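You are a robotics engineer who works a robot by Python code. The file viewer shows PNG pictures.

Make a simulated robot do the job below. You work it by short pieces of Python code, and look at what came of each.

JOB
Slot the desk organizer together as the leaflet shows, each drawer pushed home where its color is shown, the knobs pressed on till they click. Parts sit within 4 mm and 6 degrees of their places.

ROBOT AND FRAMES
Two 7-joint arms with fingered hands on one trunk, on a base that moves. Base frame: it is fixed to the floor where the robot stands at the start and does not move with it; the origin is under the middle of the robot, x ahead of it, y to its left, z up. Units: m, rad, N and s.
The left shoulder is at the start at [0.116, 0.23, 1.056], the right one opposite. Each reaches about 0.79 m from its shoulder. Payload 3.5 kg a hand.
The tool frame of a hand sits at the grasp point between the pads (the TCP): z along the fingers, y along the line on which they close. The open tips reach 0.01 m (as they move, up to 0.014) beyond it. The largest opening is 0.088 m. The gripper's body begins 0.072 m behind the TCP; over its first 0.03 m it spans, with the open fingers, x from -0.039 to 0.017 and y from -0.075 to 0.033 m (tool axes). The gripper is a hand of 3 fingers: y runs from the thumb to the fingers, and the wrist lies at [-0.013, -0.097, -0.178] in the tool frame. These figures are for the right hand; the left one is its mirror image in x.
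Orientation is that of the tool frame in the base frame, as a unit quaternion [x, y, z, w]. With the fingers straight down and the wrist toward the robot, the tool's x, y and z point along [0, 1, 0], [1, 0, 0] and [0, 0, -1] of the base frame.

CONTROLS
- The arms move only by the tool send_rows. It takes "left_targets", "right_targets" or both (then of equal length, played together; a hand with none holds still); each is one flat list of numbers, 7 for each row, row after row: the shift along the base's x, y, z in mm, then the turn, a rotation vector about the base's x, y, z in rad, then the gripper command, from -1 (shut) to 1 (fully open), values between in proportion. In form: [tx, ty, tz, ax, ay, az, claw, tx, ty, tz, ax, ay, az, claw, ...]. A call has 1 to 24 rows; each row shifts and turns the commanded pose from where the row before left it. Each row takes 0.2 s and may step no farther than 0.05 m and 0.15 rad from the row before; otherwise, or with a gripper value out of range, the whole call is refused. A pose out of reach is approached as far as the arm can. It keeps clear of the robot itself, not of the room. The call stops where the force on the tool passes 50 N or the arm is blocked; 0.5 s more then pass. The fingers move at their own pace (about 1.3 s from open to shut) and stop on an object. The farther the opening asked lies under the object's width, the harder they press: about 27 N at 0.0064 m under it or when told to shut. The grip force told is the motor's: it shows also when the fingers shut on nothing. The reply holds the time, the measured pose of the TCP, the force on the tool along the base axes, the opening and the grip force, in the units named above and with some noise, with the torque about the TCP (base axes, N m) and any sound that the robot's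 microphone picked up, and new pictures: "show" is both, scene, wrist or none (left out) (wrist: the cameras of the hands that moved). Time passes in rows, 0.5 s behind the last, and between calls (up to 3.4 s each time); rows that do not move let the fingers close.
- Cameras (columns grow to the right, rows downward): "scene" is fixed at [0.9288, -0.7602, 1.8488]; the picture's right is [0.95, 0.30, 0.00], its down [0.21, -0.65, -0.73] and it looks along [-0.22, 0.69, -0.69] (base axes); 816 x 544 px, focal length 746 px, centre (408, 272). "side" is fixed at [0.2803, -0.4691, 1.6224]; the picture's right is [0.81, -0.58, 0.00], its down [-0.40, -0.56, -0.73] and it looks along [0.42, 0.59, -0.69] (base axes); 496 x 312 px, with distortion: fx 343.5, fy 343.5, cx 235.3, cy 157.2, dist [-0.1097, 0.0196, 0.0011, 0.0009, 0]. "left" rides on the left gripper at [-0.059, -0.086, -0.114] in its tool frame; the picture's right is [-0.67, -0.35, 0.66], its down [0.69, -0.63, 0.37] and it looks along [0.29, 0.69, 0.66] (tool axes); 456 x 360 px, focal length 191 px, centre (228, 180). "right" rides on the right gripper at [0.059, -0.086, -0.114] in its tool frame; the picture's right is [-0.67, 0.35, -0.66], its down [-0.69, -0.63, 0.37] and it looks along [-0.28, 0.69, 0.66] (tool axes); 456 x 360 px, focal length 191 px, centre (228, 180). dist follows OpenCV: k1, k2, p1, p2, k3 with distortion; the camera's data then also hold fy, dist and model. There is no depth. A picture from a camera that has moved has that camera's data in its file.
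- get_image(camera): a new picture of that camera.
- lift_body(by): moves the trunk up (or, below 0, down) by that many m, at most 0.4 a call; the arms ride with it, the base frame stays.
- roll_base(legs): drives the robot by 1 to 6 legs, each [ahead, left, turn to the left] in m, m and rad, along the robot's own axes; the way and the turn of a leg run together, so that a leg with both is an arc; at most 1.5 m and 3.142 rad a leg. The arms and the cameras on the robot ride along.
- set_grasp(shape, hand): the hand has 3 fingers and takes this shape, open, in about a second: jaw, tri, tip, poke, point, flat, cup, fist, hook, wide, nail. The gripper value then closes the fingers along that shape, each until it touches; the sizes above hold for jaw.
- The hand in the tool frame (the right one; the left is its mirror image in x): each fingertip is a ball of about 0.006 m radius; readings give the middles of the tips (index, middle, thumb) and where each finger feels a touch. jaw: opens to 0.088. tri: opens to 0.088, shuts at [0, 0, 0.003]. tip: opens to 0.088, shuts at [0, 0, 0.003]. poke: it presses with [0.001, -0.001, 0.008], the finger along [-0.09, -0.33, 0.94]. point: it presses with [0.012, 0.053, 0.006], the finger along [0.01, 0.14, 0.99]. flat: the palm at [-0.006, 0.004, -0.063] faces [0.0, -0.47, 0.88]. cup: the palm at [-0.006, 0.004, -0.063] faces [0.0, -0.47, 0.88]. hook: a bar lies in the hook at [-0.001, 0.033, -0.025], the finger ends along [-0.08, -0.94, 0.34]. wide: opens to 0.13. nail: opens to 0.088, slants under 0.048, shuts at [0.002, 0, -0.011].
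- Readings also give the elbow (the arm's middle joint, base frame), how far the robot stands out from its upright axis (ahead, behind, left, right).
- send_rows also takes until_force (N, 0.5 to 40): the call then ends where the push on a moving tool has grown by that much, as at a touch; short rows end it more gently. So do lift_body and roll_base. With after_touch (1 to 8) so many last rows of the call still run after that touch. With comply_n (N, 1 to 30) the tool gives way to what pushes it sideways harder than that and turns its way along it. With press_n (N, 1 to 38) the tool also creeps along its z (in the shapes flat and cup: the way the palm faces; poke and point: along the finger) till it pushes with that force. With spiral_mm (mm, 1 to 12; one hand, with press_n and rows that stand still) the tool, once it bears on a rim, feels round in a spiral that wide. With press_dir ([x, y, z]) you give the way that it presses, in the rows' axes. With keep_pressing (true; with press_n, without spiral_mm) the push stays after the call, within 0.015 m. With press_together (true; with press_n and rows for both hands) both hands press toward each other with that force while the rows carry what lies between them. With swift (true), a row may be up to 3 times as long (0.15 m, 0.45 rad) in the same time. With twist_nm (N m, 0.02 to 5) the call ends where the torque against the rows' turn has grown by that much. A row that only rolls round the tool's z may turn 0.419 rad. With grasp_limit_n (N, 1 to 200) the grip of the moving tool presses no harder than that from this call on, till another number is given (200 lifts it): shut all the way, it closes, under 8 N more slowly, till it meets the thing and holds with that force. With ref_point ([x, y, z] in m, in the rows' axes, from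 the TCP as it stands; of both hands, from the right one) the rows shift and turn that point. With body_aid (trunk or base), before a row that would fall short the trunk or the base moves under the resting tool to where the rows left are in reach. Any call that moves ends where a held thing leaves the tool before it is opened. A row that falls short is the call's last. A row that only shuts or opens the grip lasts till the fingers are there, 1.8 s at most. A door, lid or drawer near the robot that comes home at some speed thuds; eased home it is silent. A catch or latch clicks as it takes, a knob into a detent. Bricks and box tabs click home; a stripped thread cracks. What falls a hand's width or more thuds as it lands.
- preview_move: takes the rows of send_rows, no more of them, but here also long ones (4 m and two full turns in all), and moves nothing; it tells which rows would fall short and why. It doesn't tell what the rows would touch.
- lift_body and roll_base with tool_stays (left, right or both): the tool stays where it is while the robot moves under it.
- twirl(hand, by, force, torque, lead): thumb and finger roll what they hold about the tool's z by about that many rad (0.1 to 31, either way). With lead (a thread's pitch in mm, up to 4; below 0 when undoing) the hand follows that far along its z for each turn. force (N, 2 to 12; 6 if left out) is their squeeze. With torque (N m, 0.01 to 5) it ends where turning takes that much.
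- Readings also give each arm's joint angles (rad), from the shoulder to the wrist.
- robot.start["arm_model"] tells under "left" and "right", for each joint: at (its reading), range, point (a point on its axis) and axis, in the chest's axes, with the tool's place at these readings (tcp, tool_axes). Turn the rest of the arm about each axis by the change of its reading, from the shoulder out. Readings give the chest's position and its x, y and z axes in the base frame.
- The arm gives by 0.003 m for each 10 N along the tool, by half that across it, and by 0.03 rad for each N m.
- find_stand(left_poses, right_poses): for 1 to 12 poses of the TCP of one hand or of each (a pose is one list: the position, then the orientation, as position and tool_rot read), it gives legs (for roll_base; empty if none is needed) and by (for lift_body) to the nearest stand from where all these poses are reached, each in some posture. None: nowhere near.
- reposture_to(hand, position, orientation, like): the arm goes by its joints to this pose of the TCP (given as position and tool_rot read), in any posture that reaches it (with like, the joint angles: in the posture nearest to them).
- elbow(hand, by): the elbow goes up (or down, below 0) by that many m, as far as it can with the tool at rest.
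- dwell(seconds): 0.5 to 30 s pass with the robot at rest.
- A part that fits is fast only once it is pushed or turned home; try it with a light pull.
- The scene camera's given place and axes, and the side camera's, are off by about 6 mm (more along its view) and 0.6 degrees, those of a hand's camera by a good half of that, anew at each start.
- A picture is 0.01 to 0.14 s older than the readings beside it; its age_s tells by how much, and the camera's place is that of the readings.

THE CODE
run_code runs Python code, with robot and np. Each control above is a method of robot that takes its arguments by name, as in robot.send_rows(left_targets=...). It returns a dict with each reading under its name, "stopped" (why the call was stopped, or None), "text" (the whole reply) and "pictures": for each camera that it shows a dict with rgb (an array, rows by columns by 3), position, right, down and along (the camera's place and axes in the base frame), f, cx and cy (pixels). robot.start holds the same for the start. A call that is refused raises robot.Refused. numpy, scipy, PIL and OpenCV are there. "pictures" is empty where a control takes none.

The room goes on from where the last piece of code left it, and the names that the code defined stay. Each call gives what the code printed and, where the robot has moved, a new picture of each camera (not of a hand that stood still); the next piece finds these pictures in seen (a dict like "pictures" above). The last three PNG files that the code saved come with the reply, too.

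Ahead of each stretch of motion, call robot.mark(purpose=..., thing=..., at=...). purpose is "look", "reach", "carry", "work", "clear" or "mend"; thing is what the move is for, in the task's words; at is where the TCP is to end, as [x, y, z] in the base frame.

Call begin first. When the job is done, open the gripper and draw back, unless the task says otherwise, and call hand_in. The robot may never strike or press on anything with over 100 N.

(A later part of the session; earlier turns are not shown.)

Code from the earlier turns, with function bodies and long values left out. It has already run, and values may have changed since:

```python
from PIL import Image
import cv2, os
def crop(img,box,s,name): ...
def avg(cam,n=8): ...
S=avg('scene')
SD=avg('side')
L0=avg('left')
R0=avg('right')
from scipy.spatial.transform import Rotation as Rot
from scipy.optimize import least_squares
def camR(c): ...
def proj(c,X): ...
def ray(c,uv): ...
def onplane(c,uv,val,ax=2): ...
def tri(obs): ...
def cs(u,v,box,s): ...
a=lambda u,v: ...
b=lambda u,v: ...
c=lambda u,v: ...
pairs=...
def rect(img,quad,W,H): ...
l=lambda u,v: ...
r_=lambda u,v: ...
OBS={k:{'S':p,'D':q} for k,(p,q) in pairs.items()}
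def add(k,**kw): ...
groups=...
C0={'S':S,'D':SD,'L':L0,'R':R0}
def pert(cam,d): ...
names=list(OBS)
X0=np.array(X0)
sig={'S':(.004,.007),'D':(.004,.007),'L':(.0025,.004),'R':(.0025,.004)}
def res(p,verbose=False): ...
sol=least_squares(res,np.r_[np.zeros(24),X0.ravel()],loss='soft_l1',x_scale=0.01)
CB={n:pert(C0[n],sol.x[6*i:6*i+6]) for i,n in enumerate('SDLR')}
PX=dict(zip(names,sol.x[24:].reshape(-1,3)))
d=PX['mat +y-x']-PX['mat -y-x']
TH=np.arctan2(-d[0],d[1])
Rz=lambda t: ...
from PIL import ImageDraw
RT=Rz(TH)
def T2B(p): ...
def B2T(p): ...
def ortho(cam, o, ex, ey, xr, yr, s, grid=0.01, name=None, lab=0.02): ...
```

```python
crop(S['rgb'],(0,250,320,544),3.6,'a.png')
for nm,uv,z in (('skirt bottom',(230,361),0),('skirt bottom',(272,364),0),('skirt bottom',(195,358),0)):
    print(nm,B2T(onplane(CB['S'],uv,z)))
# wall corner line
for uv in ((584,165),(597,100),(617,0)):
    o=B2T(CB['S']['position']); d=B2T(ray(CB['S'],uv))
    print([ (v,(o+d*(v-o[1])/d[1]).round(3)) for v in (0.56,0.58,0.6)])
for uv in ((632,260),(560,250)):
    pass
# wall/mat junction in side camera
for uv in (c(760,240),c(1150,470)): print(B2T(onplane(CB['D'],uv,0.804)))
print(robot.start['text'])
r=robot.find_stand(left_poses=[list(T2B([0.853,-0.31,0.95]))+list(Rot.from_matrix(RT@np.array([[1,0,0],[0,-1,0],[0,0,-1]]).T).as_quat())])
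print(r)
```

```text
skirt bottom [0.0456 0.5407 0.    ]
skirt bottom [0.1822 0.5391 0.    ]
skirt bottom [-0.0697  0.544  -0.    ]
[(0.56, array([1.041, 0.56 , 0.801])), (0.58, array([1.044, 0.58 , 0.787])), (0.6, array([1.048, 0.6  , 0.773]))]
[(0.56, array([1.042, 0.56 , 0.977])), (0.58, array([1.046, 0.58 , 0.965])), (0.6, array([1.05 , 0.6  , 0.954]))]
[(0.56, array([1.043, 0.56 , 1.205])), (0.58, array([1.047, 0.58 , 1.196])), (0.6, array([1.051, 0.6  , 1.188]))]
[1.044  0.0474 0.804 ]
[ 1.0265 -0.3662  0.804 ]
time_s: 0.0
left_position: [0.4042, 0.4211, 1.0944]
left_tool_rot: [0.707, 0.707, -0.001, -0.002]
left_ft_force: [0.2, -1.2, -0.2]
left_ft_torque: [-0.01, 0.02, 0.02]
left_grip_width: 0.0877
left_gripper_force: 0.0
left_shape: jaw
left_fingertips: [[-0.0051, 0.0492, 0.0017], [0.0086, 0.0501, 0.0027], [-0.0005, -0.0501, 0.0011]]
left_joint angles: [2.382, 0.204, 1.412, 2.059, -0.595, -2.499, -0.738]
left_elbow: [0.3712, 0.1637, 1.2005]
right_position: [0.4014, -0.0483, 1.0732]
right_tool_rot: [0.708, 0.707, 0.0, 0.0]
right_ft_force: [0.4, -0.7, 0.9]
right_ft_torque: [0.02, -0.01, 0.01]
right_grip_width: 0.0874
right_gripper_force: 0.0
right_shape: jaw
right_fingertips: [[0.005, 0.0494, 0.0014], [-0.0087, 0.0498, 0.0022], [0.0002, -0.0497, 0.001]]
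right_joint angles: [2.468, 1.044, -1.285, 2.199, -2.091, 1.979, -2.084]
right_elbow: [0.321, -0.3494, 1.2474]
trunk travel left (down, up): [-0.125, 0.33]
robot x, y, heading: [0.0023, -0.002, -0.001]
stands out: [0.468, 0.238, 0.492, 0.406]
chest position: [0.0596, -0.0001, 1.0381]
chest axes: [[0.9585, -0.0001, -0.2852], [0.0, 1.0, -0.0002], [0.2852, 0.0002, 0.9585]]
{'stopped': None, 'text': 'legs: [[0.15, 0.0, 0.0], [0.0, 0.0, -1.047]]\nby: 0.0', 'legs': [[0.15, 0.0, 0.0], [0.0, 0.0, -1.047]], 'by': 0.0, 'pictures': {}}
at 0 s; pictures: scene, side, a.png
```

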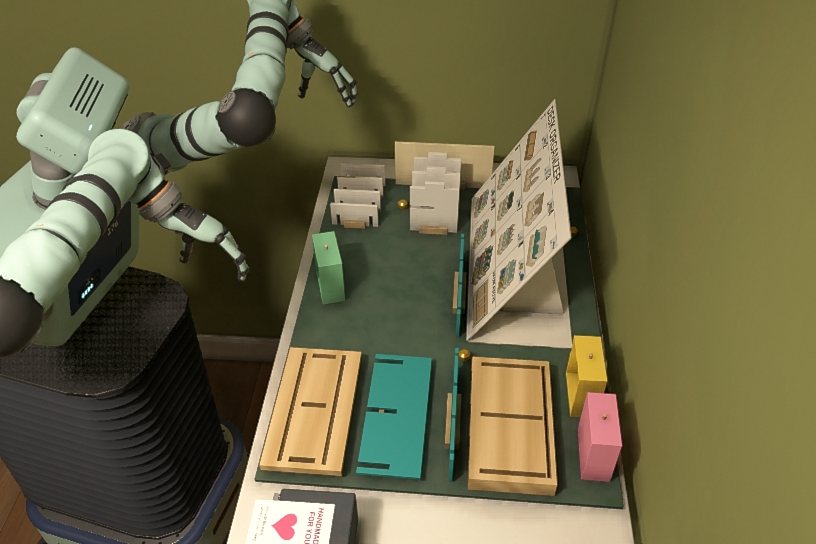

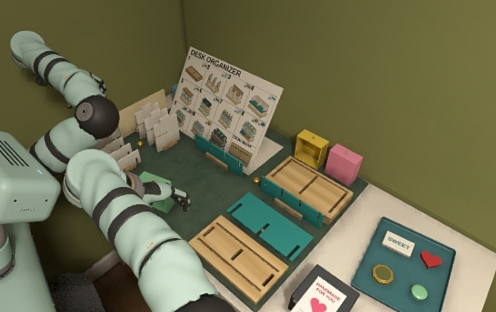

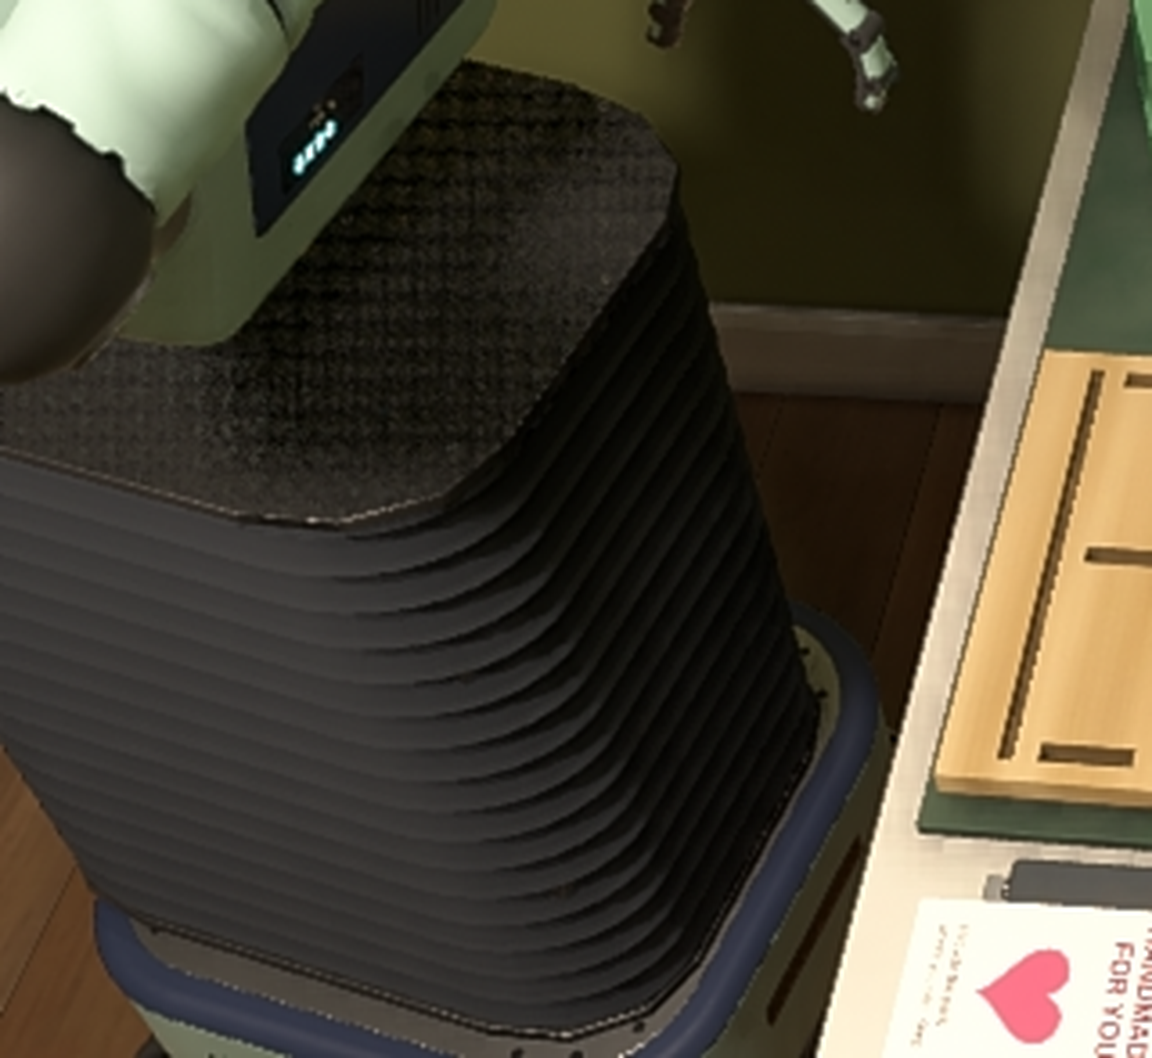

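```python
AM=robot.start['arm_model']
def rodr(ax,t):
    K=np.array([[0,-ax[2],ax[1]],[ax[2],0,-ax[0]],[-ax[1],ax[0],0]]); return np.eye(3)+np.sin(t)*K+(1-np.cos(t))*K@K
KM={}
for h in AM:
    m=AM[h]; ax=np.array(m['axis']); ax/=np.linalg.norm(ax,axis=1)[:,None]
    Rt=np.array(m['tool_axes']).T; U,_,Vt=np.linalg.svd(Rt)
    KM[h]=dict(at=np.array(m['at']),ax=ax,pt=np.array(m['point']),tcp=np.array(m['tcp']),R=U@Vt,lim=np.array(m['range']))
def fk(h,q):
    m=KM[h]; R=np.eye(3); t=np.zeros(3); pts=[];axs=[]
    for i in range(7):
        pts.append(R@m['pt'][i]+t); axs.append(R@m['ax'][i])
        Ri=rodr(m['ax'][i],q[i]-m['at'][i]); ti=m['pt'][i]-Ri@m['pt'][i]
        t=R@ti+t; R=R@Ri
    return R@m['tcp']+t,R@m['R'],np.array(pts),np.array(axs)
def ik(h,p,R,q0,it=60,marg=0.05):
    q=np.array(q0,float); lim=KM[h]['lim']
    for k in range(it):
        P,Q,pts,axs=fk(h,q); e=np.r_[p-P,0.3*Rot.from_matrix(R@Q.T).as_rotvec()]
        if np.linalg.norm(e)<2e-4: return q,True
        J=np.r_[np.cross(axs,P-pts).T,0.3*axs.T]
        dq=J.T@np.linalg.solve(J@J.T+1e-4*np.eye(6),e); n=np.abs(dq).max()
        if n>0.4: dq*=0.4/n
        q=np.clip(q+dq,lim[:,0]+marg,lim[:,1]-marg)
    return q,False
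def chest_of(stand,dz=0,bow=np.radians(16.57),fw=0.0596):   # stand=(u,v,heading) in the table frame
    Rh=Rz(stand[2]); return np.array([stand[0],stand[1],0])+Rh@np.array([fw,0,1.0381+dz]), Rh@Rot.from_rotvec([0,bow,0]).as_matrix()
def toolR(y,z):
    z=np.array(z,float); z/=np.linalg.norm(z); y=np.array(y,float); y-=z*(y@z); y/=np.linalg.norm(y); return np.c_[np.cross(y,z),y,z]
def tiltz(deg,az=0): 
    t=np.radians(deg); a_=np.radians(az); return np.array([np.sin(t)*np.cos(a_),np.sin(t)*np.sin(a_),-np.cos(t)])
rng=np.random.default_rng(0)
def sols(h,p,R,chest,n=25):
    cp,cR=chest; pc=cR.T@(np.array(p)-cp); Rc=cR.T@R; out=[]; lim=KM[h]['lim']
    for k in range(n):
        q0=KM[h]['at'] if k==0 else rng.uniform(lim[:,0],lim[:,1])
        q,ok=ik(h,pc,Rc,q0)
        if ok:
            pts=fk(h,q)[2]@cR.T+cp
            out.append((q,pts[3],pts[5],min((q-lim[:,0]).min(),(lim[:,1]-q).min())))
    return out
def rep(nm,h,p,R,chest,n=25):
    s=[x for x in sols(h,p,R,chest,n) if x[1][2]>0.93]
    if not s: print(nm,'NONE'); return
    s.sort(key=lambda x:-x[3]); 
    seen_=set()
    for x in s:
        key=(x[0][5]>0,)
        if key in seen_: continue
        seen_.add(key); print(nm,'n',len(s),'q',x[0].round(2),'el',x[1].round(2),'wr',x[2].round(2),'m %.2f'%x[3])
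for dz in (0,0.1):
  ch=chest_of((0.17,-0.2,0),dz)
  print('dz',dz)
  for sy in (1,-1):
    R=toolR((0,sy,0),tiltz(30))
    rep('up pick3 %d'%sy,'left',(0.697,0.387,0.91),R,ch)
    rep('up place3 %d'%sy,'left',(0.853,-0.31,0.95),R,ch)
    rep('up place1 %d'%sy,'left',(0.853,-0.1,0.95),R,ch)
    rep('sd pick4 %d'%sy,'left',(0.527,0.44,0.85),R,ch)
    rep('sd place4 %d'%sy,'left',(0.853,-0.31,1.02),R,ch)
```

```text
dz 0
up pick3 1 n 9 q [ 1.82  0.18  1.74  1.84 -0.64 -1.26  0.35] el [0.59 0.   1.02] wr [0.6  0.29 1.06] m 0.58
up pick3 1 n 9 q [-0.44  1.92  0.53  1.74 -2.49  1.33 -1.25] el [0.32 0.32 1.12] wr [0.6  0.29 1.06] m 0.37
up place3 1 NONE
up place1 1 n 6 q [ 2.35  0.47 -2.09  1.18 -2.09  1.8  -0.92] el [ 0.56 -0.    1.18] wr [ 0.75 -0.2   1.1 ] m 0.47
up place1 1 n 6 q [ 1.52 -0.25  0.27  1.16 -0.14 -2.4   2.57] el [ 0.53 -0.11  0.94] wr [ 0.75 -0.2   1.1 ] m 0.15
sd pick4 1 n 8 q [ 1.79  0.52  2.02  2.1  -0.23 -1.5  -0.25] el [0.58 0.1  1.04] wr [0.43 0.34 1.  ] m 0.41
sd pick4 1 n 8 q [ 1.05  2.36 -1.57  2.11 -2.69  0.69 -0.64] el [0.22 0.29 1.19] wr [0.43 0.34 1.  ] m 0.17
sd place4 1 NONE
up pick3 -1 n 14 q [ 1.6   1.7  -1.7   0.85 -0.82  1.73  0.19] el [0.39 0.31 1.1 ] wr [0.62 0.48 1.07] m 0.81
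up pick3 -1 n 14 q [ 0.83  1.3   0.27  0.82  2.54 -2.33 -1.22] el [0.41 0.31 0.99] wr [0.62 0.48 1.07] m 0.32
up place3 -1 n 14 q [ 2.18  0.43 -1.77  0.96 -1.09  0.72  2.02] el [ 0.58 -0.01  1.14] wr [ 0.78 -0.21  1.11] m 0.79
up place3 -1 n 14 q [ 2.09  0.44 -1.56  0.96  2.2  -0.82 -0.64] el [ 0.58 -0.    1.12] wr [ 0.78 -0.21  1.11] m 0.67
up place1 -1 n 13 q [ 1.48  0.77 -0.61  1.35  1.85 -1.46 -0.58] el [0.56 0.15 0.99] wr [ 0.78 -0.    1.11] m 1.01
up place1 -1 n 13 q [ 1.37  0.54 -0.23  1.35 -2.59  1.81  1.49] el [0.57 0.11 0.94] wr [ 0.77 -0.    1.11] m 0.27
sd pick4 -1 n 13 q [-0.11  1.3   0.75  1.1  -1.91  2.22  0.08] el [0.25 0.34 0.97] wr [0.45 0.54 1.01] m 0.64
sd pick4 -1 n 13 q [ 0.    1.23  0.83  1.1   2.77 -2.4  -1.32] el [0.26 0.33 0.94] wr [0.45 0.54 1.01] m 0.09
sd place4 -1 n 10 q [ 1.95  0.32 -0.87  0.83  1.79 -1.33 -0.48] el [ 0.58 -0.02  1.08] wr [ 0.77 -0.21  1.18] m 0.73
sd place4 -1 n 10 q [ 1.91  0.28 -0.74  0.83 -2.25  1.4   1.87] el [ 0.58 -0.03  1.07] wr [ 0.78 -0.21  1.18] m 0.61
dz 0.1
up pick3 1 n 13 q [ 1.7   0.14  1.93  1.8  -0.48 -1.06  0.2 ] el [0.58 0.   1.08] wr [0.6  0.29 1.06] m 0.54
up pick3 1 n 13 q [ 1.9   1.8  -2.16  1.79 -2.68  1.08 -0.82] el [0.36 0.32 1.22] wr [0.6  0.29 1.06] m 0.18
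up place3 1 NONE
up place1 1 n 14 q [ 2.2   0.38 -2.17  1.17 -2.07  1.64 -0.7 ] el [ 0.58 -0.02  1.23] wr [ 0.75 -0.2   1.1 ] m 0.39
up place1 1 n 14 q [ 1.93  0.49 -1.66  1.18  1.82 -2.08 -2.72] el [0.59 0.03 1.17] wr [ 0.75 -0.2   1.1 ] m 0.28
sd pick4 1 n 9 q [-0.13  2.17 -0.78  1.98  0.27 -0.73 -2.57] el [0.33 0.3  1.27] wr [0.43 0.34 1.  ] m 0.39
sd pick4 1 n 9 q [-0.69  2.46 -0.5   1.95  2.77  0.74  0.81] el [0.42 0.25 1.27] wr [0.43 0.34 1.  ] m 0.09
sd place4 1 NONE
up pick3 -1 n 18 q [ 1.27  1.59 -1.56  0.82 -0.64  1.58  0.09] el [0.4  0.31 1.15] wr [0.62 0.48 1.07] m 0.78
up pick3 -1 n 18 q [ 0.77  1.04  0.56  0.79  2.19 -2.37 -1.36] el [0.42 0.28 1.02] wr [0.62 0.48 1.07] m 0.50
up place3 -1 n 14 q [ 1.86  0.39 -1.45  0.98 -1.63  0.73  2.16] el [0.59 0.   1.15] wr [ 0.78 -0.21  1.11] m 0.79
up place3 -1 n 14 q [ 1.45  0.03 -0.32  0.96  1.11 -1.4  -0.66] el [ 0.56 -0.05  1.03] wr [ 0.78 -0.21  1.11] m 0.43
up place1 -1 n 15 q [ 1.68  0.95 -1.37  1.39 -1.48  0.76  1.86] el [0.55 0.18 1.15] wr [ 0.78 -0.    1.11] m 1.13
up place1 -1 n 15 q [ 1.24  0.64 -0.49  1.37  1.64 -1.41 -0.7 ] el [0.54 0.14 1.02] wr [ 0.78 -0.    1.11] m 1.04
sd pick4 -1 n 16 q [-0.17  1.4   0.22  0.99 -1.3   1.76  0.  ] el [0.25 0.34 1.08] wr [0.45 0.54 1.01] m 0.95
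sd pick4 -1 n 16 q [ 0.9   1.8  -1.74  1.02 -2.45 -1.6  -2.61] el [0.33 0.33 1.17] wr [0.45 0.54 1.01] m 0.39
sd place4 -1 n 11 q [ 1.96  0.42 -1.39  0.98 -1.62  0.87  2.12] el [0.59 0.01 1.18] wr [ 0.78 -0.21  1.18] m 0.82
sd place4 -1 n 11 q [ 1.75  0.32 -0.91  0.97  1.62 -1.17 -0.49] el [ 0.59 -0.    1.12] wr [ 0.78 -0.21  1.18] m 0.73
at 0 s; pictures: none, as the robot has not moved
```

```python
src=r'''
from scipy.ndimage import map_coordinates, gaussian_filter
from scipy.sparse import lil_matrix
DIM=dict(bU=.132,bV=.240,bH=.030,sx0=-.0505,sx1=.0505,sw=.008,pitch=.105,bkx=.0555,bkw=.006,bkl=.218,
 tU=.128,tV=.240,tH=.012,mL=.042,mW=.009,gx=.035,gw=.007,gl=.221,
 hU=.100,hV=.238,hT=.006,hs=.009,hd=.050,
 uU=.100,uH=.112,uT=.006,tab=.040,tabH=.012,uz=.063,us=.008,ud=.050,
 kL=.217,kH=.112,kT=.004, lL=.225,lH=.058,lT=.006,ln1=.033,ln2=.099,lnw=.008,lnd=.026,
 dL=.100,dH=.056,dT=.006,dn=.035,dnw=.007,dnd=.028, wW=.093,wH=.044,wD=.100,wt=.004, mU=.568,mV=.800)
def rc(x0,x1,y0,y1): return [(x0,y0),(x1,y0),(x1,y1),(x0,y1)]
def extr(poly,a0,a1,plane,faces=(0,1),posts=True):
    f={'xy':lambda p,a:(p[0],p[1],a),'xz':lambda p,a:(p[0],a,p[1]),'yz':lambda p,a:(a,p[0],p[1])}[plane]; E=[]; n=len(poly)
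    for i in range(n):
        for k in faces: E.append((f(poly[i],(a0,a1)[k]),f(poly[(i+1)%n],(a0,a1)[k])))
        if posts: E.append((f(poly[i],a0),f(poly[i],a1)))
    return E
def geom(kind,D):
    g=type('g',(),D); E=[]; B=[]
    if kind=='base':
        E=extr(rc(-g.bU/2,g.bU/2,-g.bV/2,g.bV/2),-g.bH,0,'xy'); B=[((-g.bU/2,-g.bV/2,-g.bH),(g.bU/2,g.bV/2,0))]
        for y in (-g.pitch,0,g.pitch): E+=extr(rc(g.sx0,g.sx1,y-g.sw/2,y+g.sw/2),0,0,'xy',(1,),False)
        E+=extr(rc(g.bkx-g.bkw/2,g.bkx+g.bkw/2,-g.bkl/2,g.bkl/2),0,0,'xy',(1,),False)
    elif kind=='top':
        E=extr(rc(-g.tU/2,g.tU/2,-g.tV/2,g.tV/2),-g.tH,0,'xy'); B=[((-g.tU/2,-g.tV/2,-g.tH),(g.tU/2,g.tV/2,0))]
        for y in (-g.pitch,0,g.pitch): E+=extr(rc(-g.mL/2,g.mL/2,y-g.mW/2,y+g.mW/2),0,0,'xy',(1,),False)
        for x in (-g.gx,g.gx): E+=extr(rc(x-g.gw/2,x+g.gw/2,-g.gl/2,g.gl/2),0,0,'xy',(1,),False)
    elif kind=='shelf':  # slots open to +x ; origin top centre
        X=g.hU/2; p=[(-X,-g.hV/2),(X,-g.hV/2)]; ys=[-g.hV/2]
        for y in (-g.pitch,0,g.pitch): p+=[(X,y-g.hs/2),(X-g.hd,y-g.hs/2),(X-g.hd,y+g.hs/2),(X,y+g.hs/2)]; ys+=[y-g.hs/2,y+g.hs/2]
        p+=[(X,g.hV/2),(-X,g.hV/2)]; ys+=[g.hV/2]; E=extr(p,-g.hT,0,'xy')
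        B=[((-X,-g.hV/2,-g.hT),(X-g.hd,g.hV/2,0))]+[((-X,ys[i],-g.hT),(X,ys[i+1],0)) for i in (0,2,4,6)]
    elif kind=='up':
        X=g.uU/2; t=g.uT/2; z0=g.uz-g.us/2; z1=g.uz+g.us/2; H=g.uH
        p=[(-X,0),(X,0),(X,H),(g.tab/2,H),(g.tab/2,H+g.tabH),(-g.tab/2,H+g.tabH),(-g.tab/2,H),(-X,H),(-X,z1),(-X+g.ud,z1),(-X+g.ud,z0),(-X,z0)]
        E=extr(p,-t,t,'xz'); B=[((-X,-t,0),(X,t,z0)),((-X,-t,z1),(X,t,H)),((-X+g.ud,-t,0),(X,t,H)),((-g.tab/2,-t,0),(g.tab/2,t,H+g.tabH))]
    elif kind=='back':
        E=extr(rc(-g.kL/2,g.kL/2,0,g.kH),-g.kT/2,g.kT/2,'yz'); B=[((-g.kT/2,-g.kL/2,0),(g.kT/2,g.kL/2,g.kH))]
    elif kind=='long':
        Y=g.lL/2; t=g.lT/2; p=[(Y,g.lH),(Y,0),(-Y,0),(-Y,g.lH)]; ys=[-Y]
        for y in (-g.ln2,-g.ln1,g.ln1,g.ln2): p+=[(y-g.lnw/2,g.lH),(y-g.lnw/2,g.lH-g.lnd),(y+g.lnw/2,g.lH-g.lnd),(y+g.lnw/2,g.lH)]; ys+=[y-g.lnw/2,y+g.lnw/2]
        ys+=[Y]; E=extr(p,-t,t,'yz'); B=[((-t,-Y,0),(t,Y,g.lH-g.lnd))]+[((-t,ys[i],0),(t,ys[i+1],g.lH)) for i in range(0,10,2)]
    elif kind=='short':
        X=g.dL/2; t=g.dT/2; p=[(X,0),(X,g.dH),(-X,g.dH),(-X,0)]; xs=[-X]
        for x in (-g.dn,g.dn): p+=[(x-g.dnw/2,0),(x-g.dnw/2,g.dnd),(x+g.dnw/2,g.dnd),(x+g.dnw/2,0)]; xs+=[x-g.dnw/2,x+g.dnw/2]
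        xs+=[X]; E=extr(p,-t,t,'xz'); B=[((-X,-t,g.dnd),(X,t,g.dH))]+[((xs[i],-t,0),(xs[i+1],t,g.dH)) for i in (0,2,4)]
    elif kind=='drawer':  # origin front-face centre, x into the drawer, z up (open side)
        E=extr(rc(-g.wW/2,g.wW/2,-g.wH/2,g.wH/2),0,g.wD,'yz'); B=[((0,-g.wW/2,-g.wH/2),(g.wD,g.wW/2,g.wH/2))]
    elif kind=='mat':
        E=extr(rc(-g.mU/2,g.mU/2,-g.mV/2,g.mV/2),0,0,'xy',(1,),False); B=[]
    elif isinstance(kind,tuple):
        B=[(tuple(-np.array(kind)/2),tuple(np.array(kind)/2))]
    return np.array(E,float).reshape(-1,2,3),np.array(B,float).reshape(-1,2,3)
def pose(p,yaw=0,R=None): return (np.array(p,float),Rz(np.radians(yaw)) if R is None else np.array(R,float))
def mul(A,Bp): return (A[0]+A[1]@Bp[0],A[1]@Bp[1])
def inv(A): return (-A[1].T@A[0],A[1].T)
def hidden(o,X,state,caps=(),eps=2.5e-4):
    hid=np.zeros(len(X),bool)
    for nm,(kind,(p,R)) in state.items():
        Bx=geom(kind,DIM)[1]; oo=(o-p)@R; d=(X-p)@R-oo
        with np.errstate(divide='ignore',invalid='ignore'):
            for lo,hi in Bx:
                t1=(lo+eps-oo)/d; t2=(hi-eps-oo)/d
                tn=np.nanmax(np.minimum(t1,t2),1); tf=np.nanmin(np.maximum(t1,t2),1); hid|=(tn<tf)&(tf>0)&(tn<1)
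    d=X-o; dd=(d*d).sum(1)
    for A,Bq,r in caps:
        n=max(2,int(np.linalg.norm(Bq-A)/(r*0.6))+1)
        for s in np.linspace(0,1,n):
            cc=A+(Bq-A)*s-o; t=np.clip(d@cc/dd,0,1); hid|=np.linalg.norm(d*t[:,None]-cc,axis=1)<r
    return hid
def vcam(v,CAL=None,jit=None):
    d=np.array((CAL or CALIB)[v['name']]); j=v.get('jit') if jit is None else jit
    if j is not None: d=d+j
    return pert(v['cam'],d)
def samples(v,state,parts,step=3.0,cam=None):
    cam=cam or vcam(v); o=B2T(cam['position']); out=[]; H,W=v['cam']['rgb'].shape[:2]; al=B2T(cam['along'])
    for nm in parts:
        kind,(p,R)=state[nm]; E=geom(kind,DIM)[0]@R.T+p
        for i,(A,Bq) in enumerate(E):
            if min((A-o)@al,(Bq-o)@al)<0.03: continue
            uv=proj(cam,T2B([A,Bq])); Lp=np.linalg.norm(uv[1]-uv[0])
            if Lp<3.5: continue
            n=min(int(max(1,(Lp-3)/step)),60); m=min(2.0/Lp,.45)
            for t in (np.linspace(m,1-m,n) if n>1 else [.5]): out.append((nm,i,t,A+(Bq-A)*t,(Bq-A)/np.linalg.norm(Bq-A)))
    if not out: return []
    X=np.array([s[3] for s in out]); Dv=np.array([s[4] for s in out]); uv=proj(cam,T2B(X)); tg=proj(cam,T2B(X+Dv*1e-4))-uv; tg/=np.linalg.norm(tg,axis=1)[:,None]
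    ok=~hidden(o,X,state,v.get('caps',()))&(uv[:,0]>5)&(uv[:,0]<W-5)&(uv[:,1]>5)&(uv[:,1]<H-5)
    if v.get('mask') is not None: ok&=~v['mask'][np.clip(uv[:,1].astype(int),0,H-1),np.clip(uv[:,0].astype(int),0,W-1)]
    return [(s[0],s[1],s[2],uv[k],tg[k]) for k,s in enumerate(out) if ok[k]]
def measure(v,smp,rad=3.0,thr=5.0,sep=None):
    if not smp: return []
    img=v['f']; uv=np.array([s[3] for s in smp]); tg=np.array([s[4] for s in smp]); nr=np.c_[-tg[:,1],tg[:,0]]
    ss=np.arange(-rad-1.5,rad+1.51,.25); prof=0
    for w in (-1.2,-.4,.4,1.2):
        Pp=uv[:,None]+ss[None,:,None]*nr[:,None]+w*tg[:,None]-.5
        prof=prof+np.stack([map_coordinates(img[...,k],[Pp[...,1],Pp[...,0]],order=1,mode='nearest') for k in range(3)],-1)/4
    G=np.linalg.norm(prof[:,4:]-prof[:,:-4],axis=2); G=gaussian_filter(G,(0,1.0)); sg=ss[2:-2]; out=[]
    # skip samples that have another parallel model edge very close by
    from scipy.spatial import cKDTree
    tr_=cKDTree(uv); sep=sep or v.get('sep',2.0)
    for k,s in enumerate(smp):
        close=False; near=9
        for j in tr_.query_ball_point(uv[k],6):
            if (smp[j][0],smp[j][1])!=(s[0],s[1]) and abs(tg[j]@tg[k])>.9 and abs((uv[j]-uv[k])@tg[k])<2.2:
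                near=min(near,abs((uv[j]-uv[k])@nr[k]))
        if near<sep: continue
        g=G[k]; pk=[i for i in range(1,len(g)-1) if g[i]>=g[i-1] and g[i]>g[i+1] and g[i]>thr and abs(sg[i])<=rad]
        if not pk: continue
        i=max(pk,key=lambda i:np.sqrt(g[i])*np.exp(-.5*(sg[i]/(min(rad,near)*.55))**2)); den=g[i-1]-2*g[i]+g[i+1]
        off=sg[i]+(.25*.5*(g[i-1]-g[i+1])/den if den<0 else 0)
        out.append((s[0],s[1],s[2],uv[k]+off*nr[k],nr[k],min(1,g[i]/20)*(1 if near>sep*1.6 else .5)))
    return out
def overlay(v,state,parts,box=None,s=4,name='a.png',meas=None):
    H,W=v['cam']['rgb'].shape[:2]; sm=samples(v,state,parts,step=2.0)
    if box is None:
        uv=np.array([x[3] for x in sm]); box=(max(0,int(uv[:,0].min()-15)),max(0,int(uv[:,1].min()-15)),min(W,int(uv[:,0].max()+15)),min(H,int(uv[:,1].max()+15)))
        s=min(8,1300/(box[2]-box[0]),1100/(box[3]-box[1]))
    im=Image.fromarray(v['cam']['rgb']).crop(box); im=im.resize((int(im.width*s),int(im.height*s)),Image.BICUBIC); dr=ImageDraw.Draw(im)
    sx=im.width/(box[2]-box[0]); sy=im.height/(box[3]-box[1])
    for x in sm:
        u,w=(x[3][0]-box[0])*sx,(x[3][1]-box[1])*sy; dr.ellipse([u-1.2,w-1.2,u+.7,w+.7],fill=(255,0,0))
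    if name: im.save(name)
    return im
'''
open('lib1.py','w').write(src); exec(src)
CALIB={'scene':sol.x[0:6].copy(),'side':sol.x[6:12].copy(),'left':sol.x[12:18].copy(),'right':sol.x[18:24].copy()}
def mkview(name,cam,caps=()):
    return dict(name=name,cam=cam,f=cam['rgb'].astype(np.float32),caps=caps,sep={'left':2.8}.get(name,2.0))
ZM=.806
Rstand=lambda yaw:Rz(np.radians(yaw))@np.array([[0,0,1],[0,1,0],[-1,0,0]])   # drawer on its back, open side toward yaw direction
W={'mat':('mat',pose((.737,.065,ZM))),'base':('base',pose((.8525,-.205,.838))),'top':('top',pose((.5265,-.205,.8337))),'shelf':('shelf',pose((.6635,-.201,.827),179.3)),
 'up1':('up',pose((.697,.2895,ZM))),'up2':('up',pose((.697,.3395,ZM))),'up3':('up',pose((.697,.3895,ZM))),'back':('back',pose((.709,.445,ZM),90)),
 'longA':('long',pose((.758,.105,ZM))),'longB':('long',pose((.758,-.197,ZM))),
 's1':('short',pose((.527,.294,ZM))),'s2':('short',pose((.527,.342,ZM))),'s3':('short',pose((.527,.39,ZM))),'s4':('short',pose((.527,.438,ZM))),
 'green':('drawer',pose((.504,.1007,.907),R=Rstand(197.6))),'yellow':('drawer',pose((.975,-.129,.907),R=Rstand(180.8))),'pink':('drawer',pose((.985,-.2477,.907),R=Rstand(-1.4)))}
tilt=np.radians(30); Rl=Rot.from_rotvec([0,tilt,0]).as_matrix()
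W['leaf']=((.003,.42,.303),pose((.8535,.185,.941),R=Rl))
V0={n:mkview(n,cam) for n,cam in (('scene',S),('side',SD),('left',L0),('right',R0))}
allp=[k for k in W if k!='leaf']
overlay(V0['scene'],W,allp,(300,130,520,350),5,'a.png'); overlay(V0['scene'],W,allp,(250,320,640,520),3.5,'b.png'); overlay(V0['left'],W,allp,(170,0,456,340),3.5,'c.png')
```

```text
at 0 s; pictures: a.png, b.png, c.png
```

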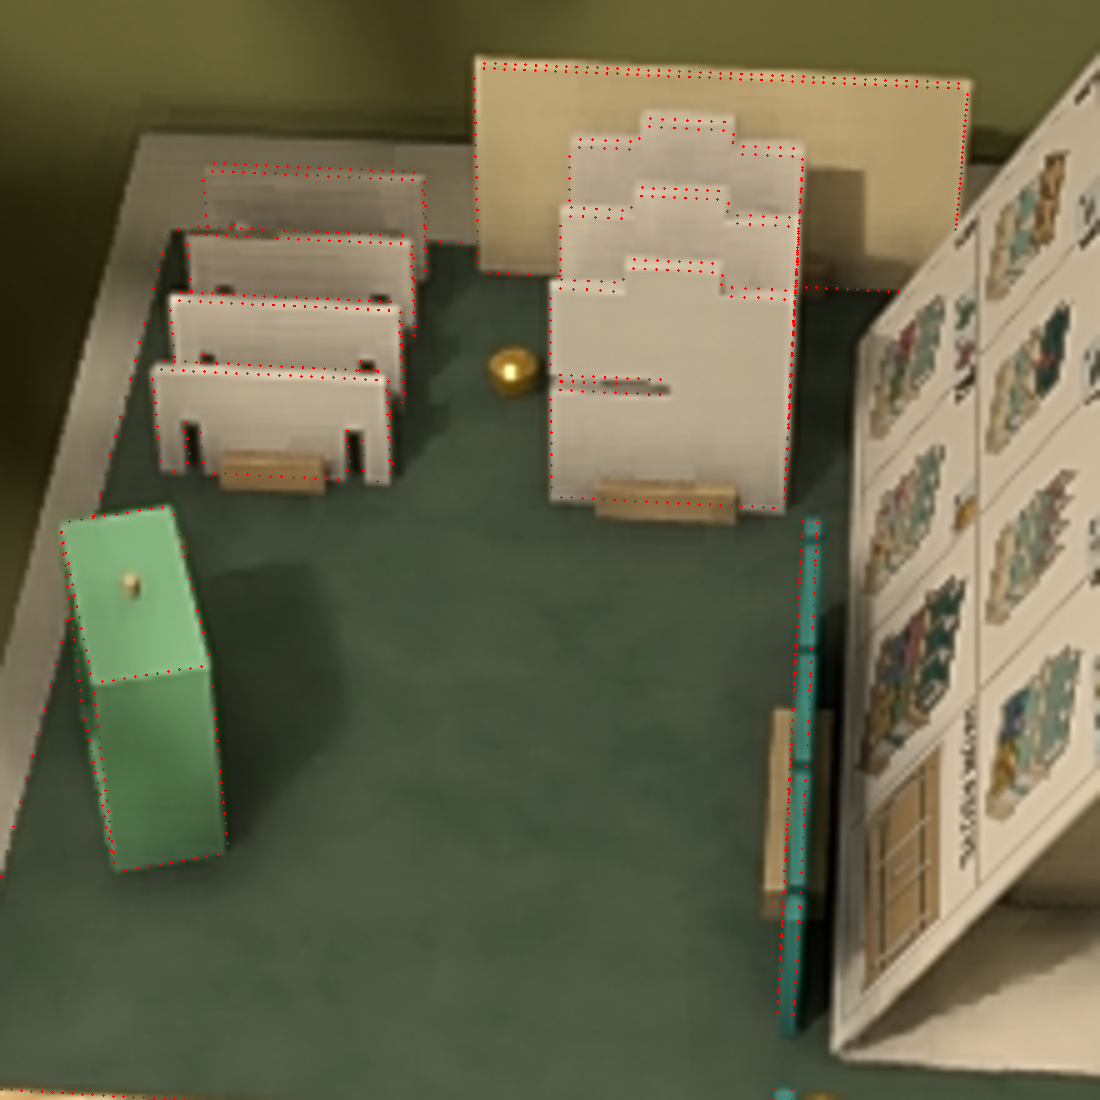

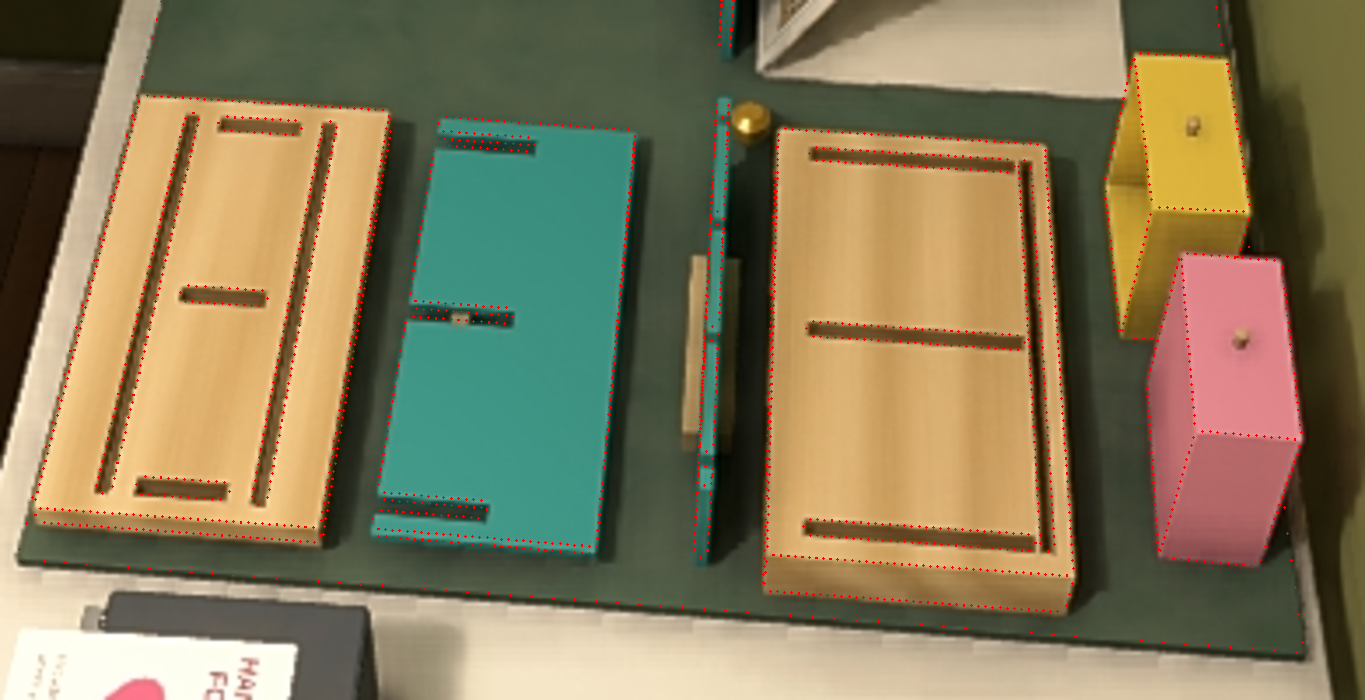

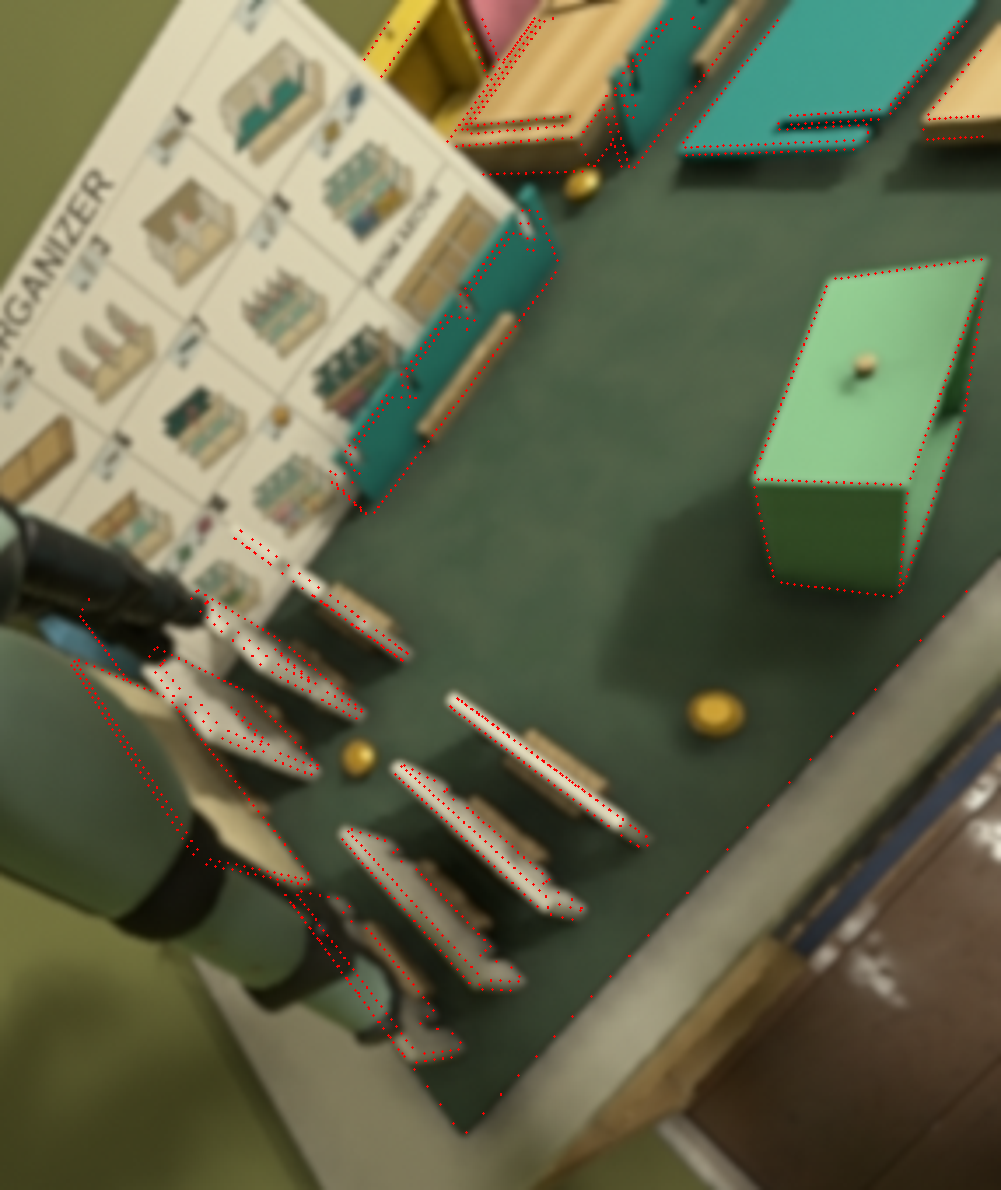

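```python
src=r'''
PV={}      # pose variables: key -> (p,R)
def vstate(v,PVx=None):
    PVx=PVx or PV; st={}
    for nm,(kind,key,fr) in v['objs'].items(): st[nm]=(kind,PVx[key] if fr is None else mul(fr,PVx[key]))
    return st
def dpose(P,d): return (P[0]+d[:3],Rot.from_rotvec(d[3:]).as_matrix()@P[1])
SIG={'scene':(.004,.008),'side':(.004,.008),'left':(.0025,.005),'right':(.0025,.005)}
def fit(views,free={},dims=(),cams=(),jit=False,rads=(3,2,1.5),parts=None,extra=None,verbose=True,commit=True,spx=.6,dsig=.002):
    """free: key -> 6 prior sigmas (0 = fixed)"""
    PV0={k:PV[k] for k in free}; D0={k:DIM[k] for k in dims}; C0_={k:CALIB[k].copy() for k in cams}; J0=[v.get('jit') for v in views]
    idx=[];sg=[];x0=[];mu=[]
    for k,s in free.items():
        for i in range(6):
            if s[i]>0: idx.append(('p',k,i)); sg.append(s[i]); x0.append(0); mu.append(0)
    for k in dims: idx.append(('d',k,0)); sg.append(dsig); x0.append(DIM[k]); mu.append(DIM[k])
    for k in cams:
        for i in range(6): idx.append(('c',k,i)); sg.append(SIG[k][i//3]); x0.append(CALIB[k][i]); mu.append(0)
    if jit:
        for n,v in enumerate(views):
            if v['name'] in('left','right'):
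                for i in range(6): idx.append(('j',n,i)); sg.append(v.get('jsig',(.0004,.0015))[i//3]); x0.append(0 if v.get('jit') is None else v['jit'][i]); mu.append(0)
    x=np.array(x0,float); sg=np.array(sg); mu=np.array(mu,float)
    def put(x):
        dp={k:np.zeros(6) for k in free}
        for (t,k,i),val in zip(idx,x):
            if t=='p': dp[k][i]=val
            elif t=='d': DIM[k]=val
            elif t=='c': CALIB[k][i]=val
            else:
                if views[k].get('jit') is None: views[k]['jit']=np.zeros(6)
                views[k]['jit'][i]=val
        for k in free: PV[k]=dpose(PV0[k],dp[k])
    gc={}
    def G(kind):
        key=(kind,tuple(DIM[k] for k in dims))
        if key not in gc: gc[key]=geom(kind,DIM)[0]
        return gc[key]
    def rview(v,M):
        if not M: return np.zeros(0)
        st=vstate(v); X=[]
        for nm,(ei,t,m,nr,w) in M.items():
            kind,(p,R)=st[nm]; E=G(kind)[ei]; X.append((E[:,0]+(E[:,1]-E[:,0])*t[:,None])@R.T+p)
        uv=proj(vcam(v),T2B(np.vstack(X))); m=np.vstack([a[2] for a in M.values()]); nr=np.vstack([a[3] for a in M.values()])
        return ((uv-m)*nr).sum(1)
    for rad in rads:
        put(x); MM=[];WW=[]
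        for v in views:
            ps=[p for p in (parts or v['use']) if p in v['use']]
            ms=measure(v,samples(v,vstate(v),ps),rad=rad); M={}; ww=[]
            for nm in ps:
                mm=[m for m in ms if m[0]==nm]
                if mm:
                    M[nm]=tuple(np.array([m[j] for m in mm]) for j in range(1,6)); ei=M[nm][0]; cnt=np.bincount(ei)[ei]
                    ww.append(M[nm][4]/np.maximum(1,cnt/4)**.6)
            MM.append(M); WW.append(np.concatenate(ww)*v.get('w',1) if ww else np.zeros(0))
        for it in range(3):
            put(x); A=np.diag(1/sg**2); bb=-(x-mu)/sg**2; R_=[]
            for n,(v,M,w) in enumerate(zip(views,MM,WW)):
                r0=rview(v,M); R_.append(r0)
                if not len(r0): continue
                keys={v['objs'][nm][1] for nm in M}
                act=[j for j,(t,k,i) in enumerate(idx) if (t=='p' and k in keys) or t=='d' or (t=='c' and k==v['name']) or (t=='j' and k==n)]
                if not act: continue
                J=np.zeros((len(r0),len(act)))
                for jj,j in enumerate(act):
                    y=x.copy(); y[j]+=1e-5; put(y); J[:,jj]=(rview(v,M)-r0)/1e-5
                put(x); ww=w/(1+(r0/(rad*.3))**2)/spx**2
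                A[np.ix_(act,act)]+=J.T@(J*ww[:,None]); bb[act]-=J.T@(r0*ww)
            if extra:
                r0=extra(); J=np.zeros((len(r0),len(x)))
                for j in range(len(x)):
                    y=x.copy(); y[j]+=1e-5; put(y); J[:,j]=(extra()-r0)/1e-5
                put(x); A+=J.T@J; bb-=J.T@r0
            x=x+np.linalg.solve(A,bb)
    put(x); sd=np.sqrt(np.diag(np.linalg.inv(A)))
    if verbose:
        print('views:',[(v['name'],len(r),round(float(np.median(np.abs(r))),2) if len(r) else None) for v,r in zip(views,R_)])
        for k in free:
            d=np.zeros(6); s=np.zeros(6)
            for j,(t,kk,i) in enumerate(idx):
                if t=='p' and kk==k: d[i]=x[j]; s[i]=sd[j]
            f=np.r_[[1e3]*3,[57.3]*3]; print(k,PV[k][0].round(4),'rv',np.degrees(Rot.from_matrix(PV[k][1]).as_rotvec()).round(1),'moved',(d*f).round(1),'sd',(s*f).round(1))
        if dims: print({k:(round(x[j]*1e3,1),round(sd[j]*1e3,1)) for j,(t,k,i) in enumerate(idx) if t=='d'})
        for k in cams: print(k,(CALIB[k]*1e3).round(1),'sd',np.array([sd[j]*1e3 for j,(t,kk,i) in enumerate(idx) if t=='c' and kk==k]).round(1))
    if not commit:
        out={k:PV[k] for k in free}; PV.update(PV0); DIM.update(D0); CALIB.update(C0_)
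        for v,j in zip(views,J0): v['jit']=j
        return out
def handcaps(h,tcp,tips,r=1.0):
    m=np.array([1 if h=='right' else -1,1,1]); tips=np.array(tips); C=[]
    tb=np.array([.004,-.030,-.092])*m; C+=[(tb,tb+(tips[2]-tb)*.45+np.array([0,-.006,0]),.017),(tb+(tips[2]-tb)*.45+np.array([0,-.006,0]),tips[2],.011)]
    for k,xk in ((0,.010),(1,-.014)):
        kn=np.array([xk,.018,-.074])*m; d=tips[k]-kn; L_=np.linalg.norm(d); bul=np.sqrt(max(0,.045**2-(L_/2)**2))*.9
        mid=kn+d*.52+np.array([0,d[2],-d[1]])/L_*bul; C+=[(kn,mid,.012),(mid,tips[k],.011)]
    C+=[(np.array([-.008,-.045,-.118])*m,np.array([-.004,.008,-.078])*m,.026),(np.array([-.013,-.097,-.178])*m,np.array([-.013,-.058,-.126])*m,.043)]
    return [(tcp[0]+tcp[1]@a,tcp[0]+tcp[1]@b,rr*r) for a,b,rr in C]
def tcp_of(rd,h): return (B2T(rd[h+'_position']),RT.T@Rot.from_quat(rd[h+'_tool_rot']).as_matrix())
def armpts(rd,h):
    cp=np.array(rd['chest position']); cR=np.array(rd['chest axes']).T
    return B2T(fk(h,np.array(rd[h+'_joint angles']))[2]@cR.T+cp)
def robotcaps(rd,own=None):
    C=[]
    for h in ('left','right'):
        hc=handcaps(h,tcp_of(rd,h),rd[h+'_fingertips']); p=armpts(rd,h)
        C+=hc[:-1] if h==own else hc+[(p[1],p[3],.068),(p[3],p[5],.064)]
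    return C
def drawcaps(im,v,box,s):
    dr=ImageDraw.Draw(im); cam=vcam(v)
    for A,Bq,rr in v['caps']:
        for X in np.linspace(A,Bq,4):
            z=(T2B(X)-cam['position'])@cam['along']
            if z>.01:
                u=(proj(cam,T2B(X))[0]-box[:2])*s; q=rr/z*cam['f']*s; dr.ellipse([u[0]-q,u[1]-q,u[0]+q,u[1]+q],outline=(0,255,255))
    return im
'''
open('lib2.py','w').write(src); exec(src)
W['longA']=('long',pose((.759,.096,ZM))); 
KIND={k:v[0] for k,v in W.items()}; CUR={k:(k,None) for k in W}   # name -> (pose key, holder)
for k in W: PV[k]=W[k][1]
DIM['lH']=.062
for n,v in V0.items():
    v['objs']={k:(KIND[k],k,None) for k in W}; v['use']=[k for k in allp if k!='mat']; v['caps']=robotcaps(robot.start,n)
for n,nm in (('left','a.png'),('right','b.png')):
    drawcaps(overlay(V0[n],vstate(V0[n]),allp,(0,0,456,360),2.5,None),V0[n],np.array((0,0)),2.5).save(nm)
drawcaps(overlay(V0['scene'],vstate(V0['scene']),allp,(0,0,456,360),2.5,None),V0['scene'],np.array((0,0)),2.5).save('c.png')
```

```text
at 0 s; pictures: a.png, b.png, c.png
```

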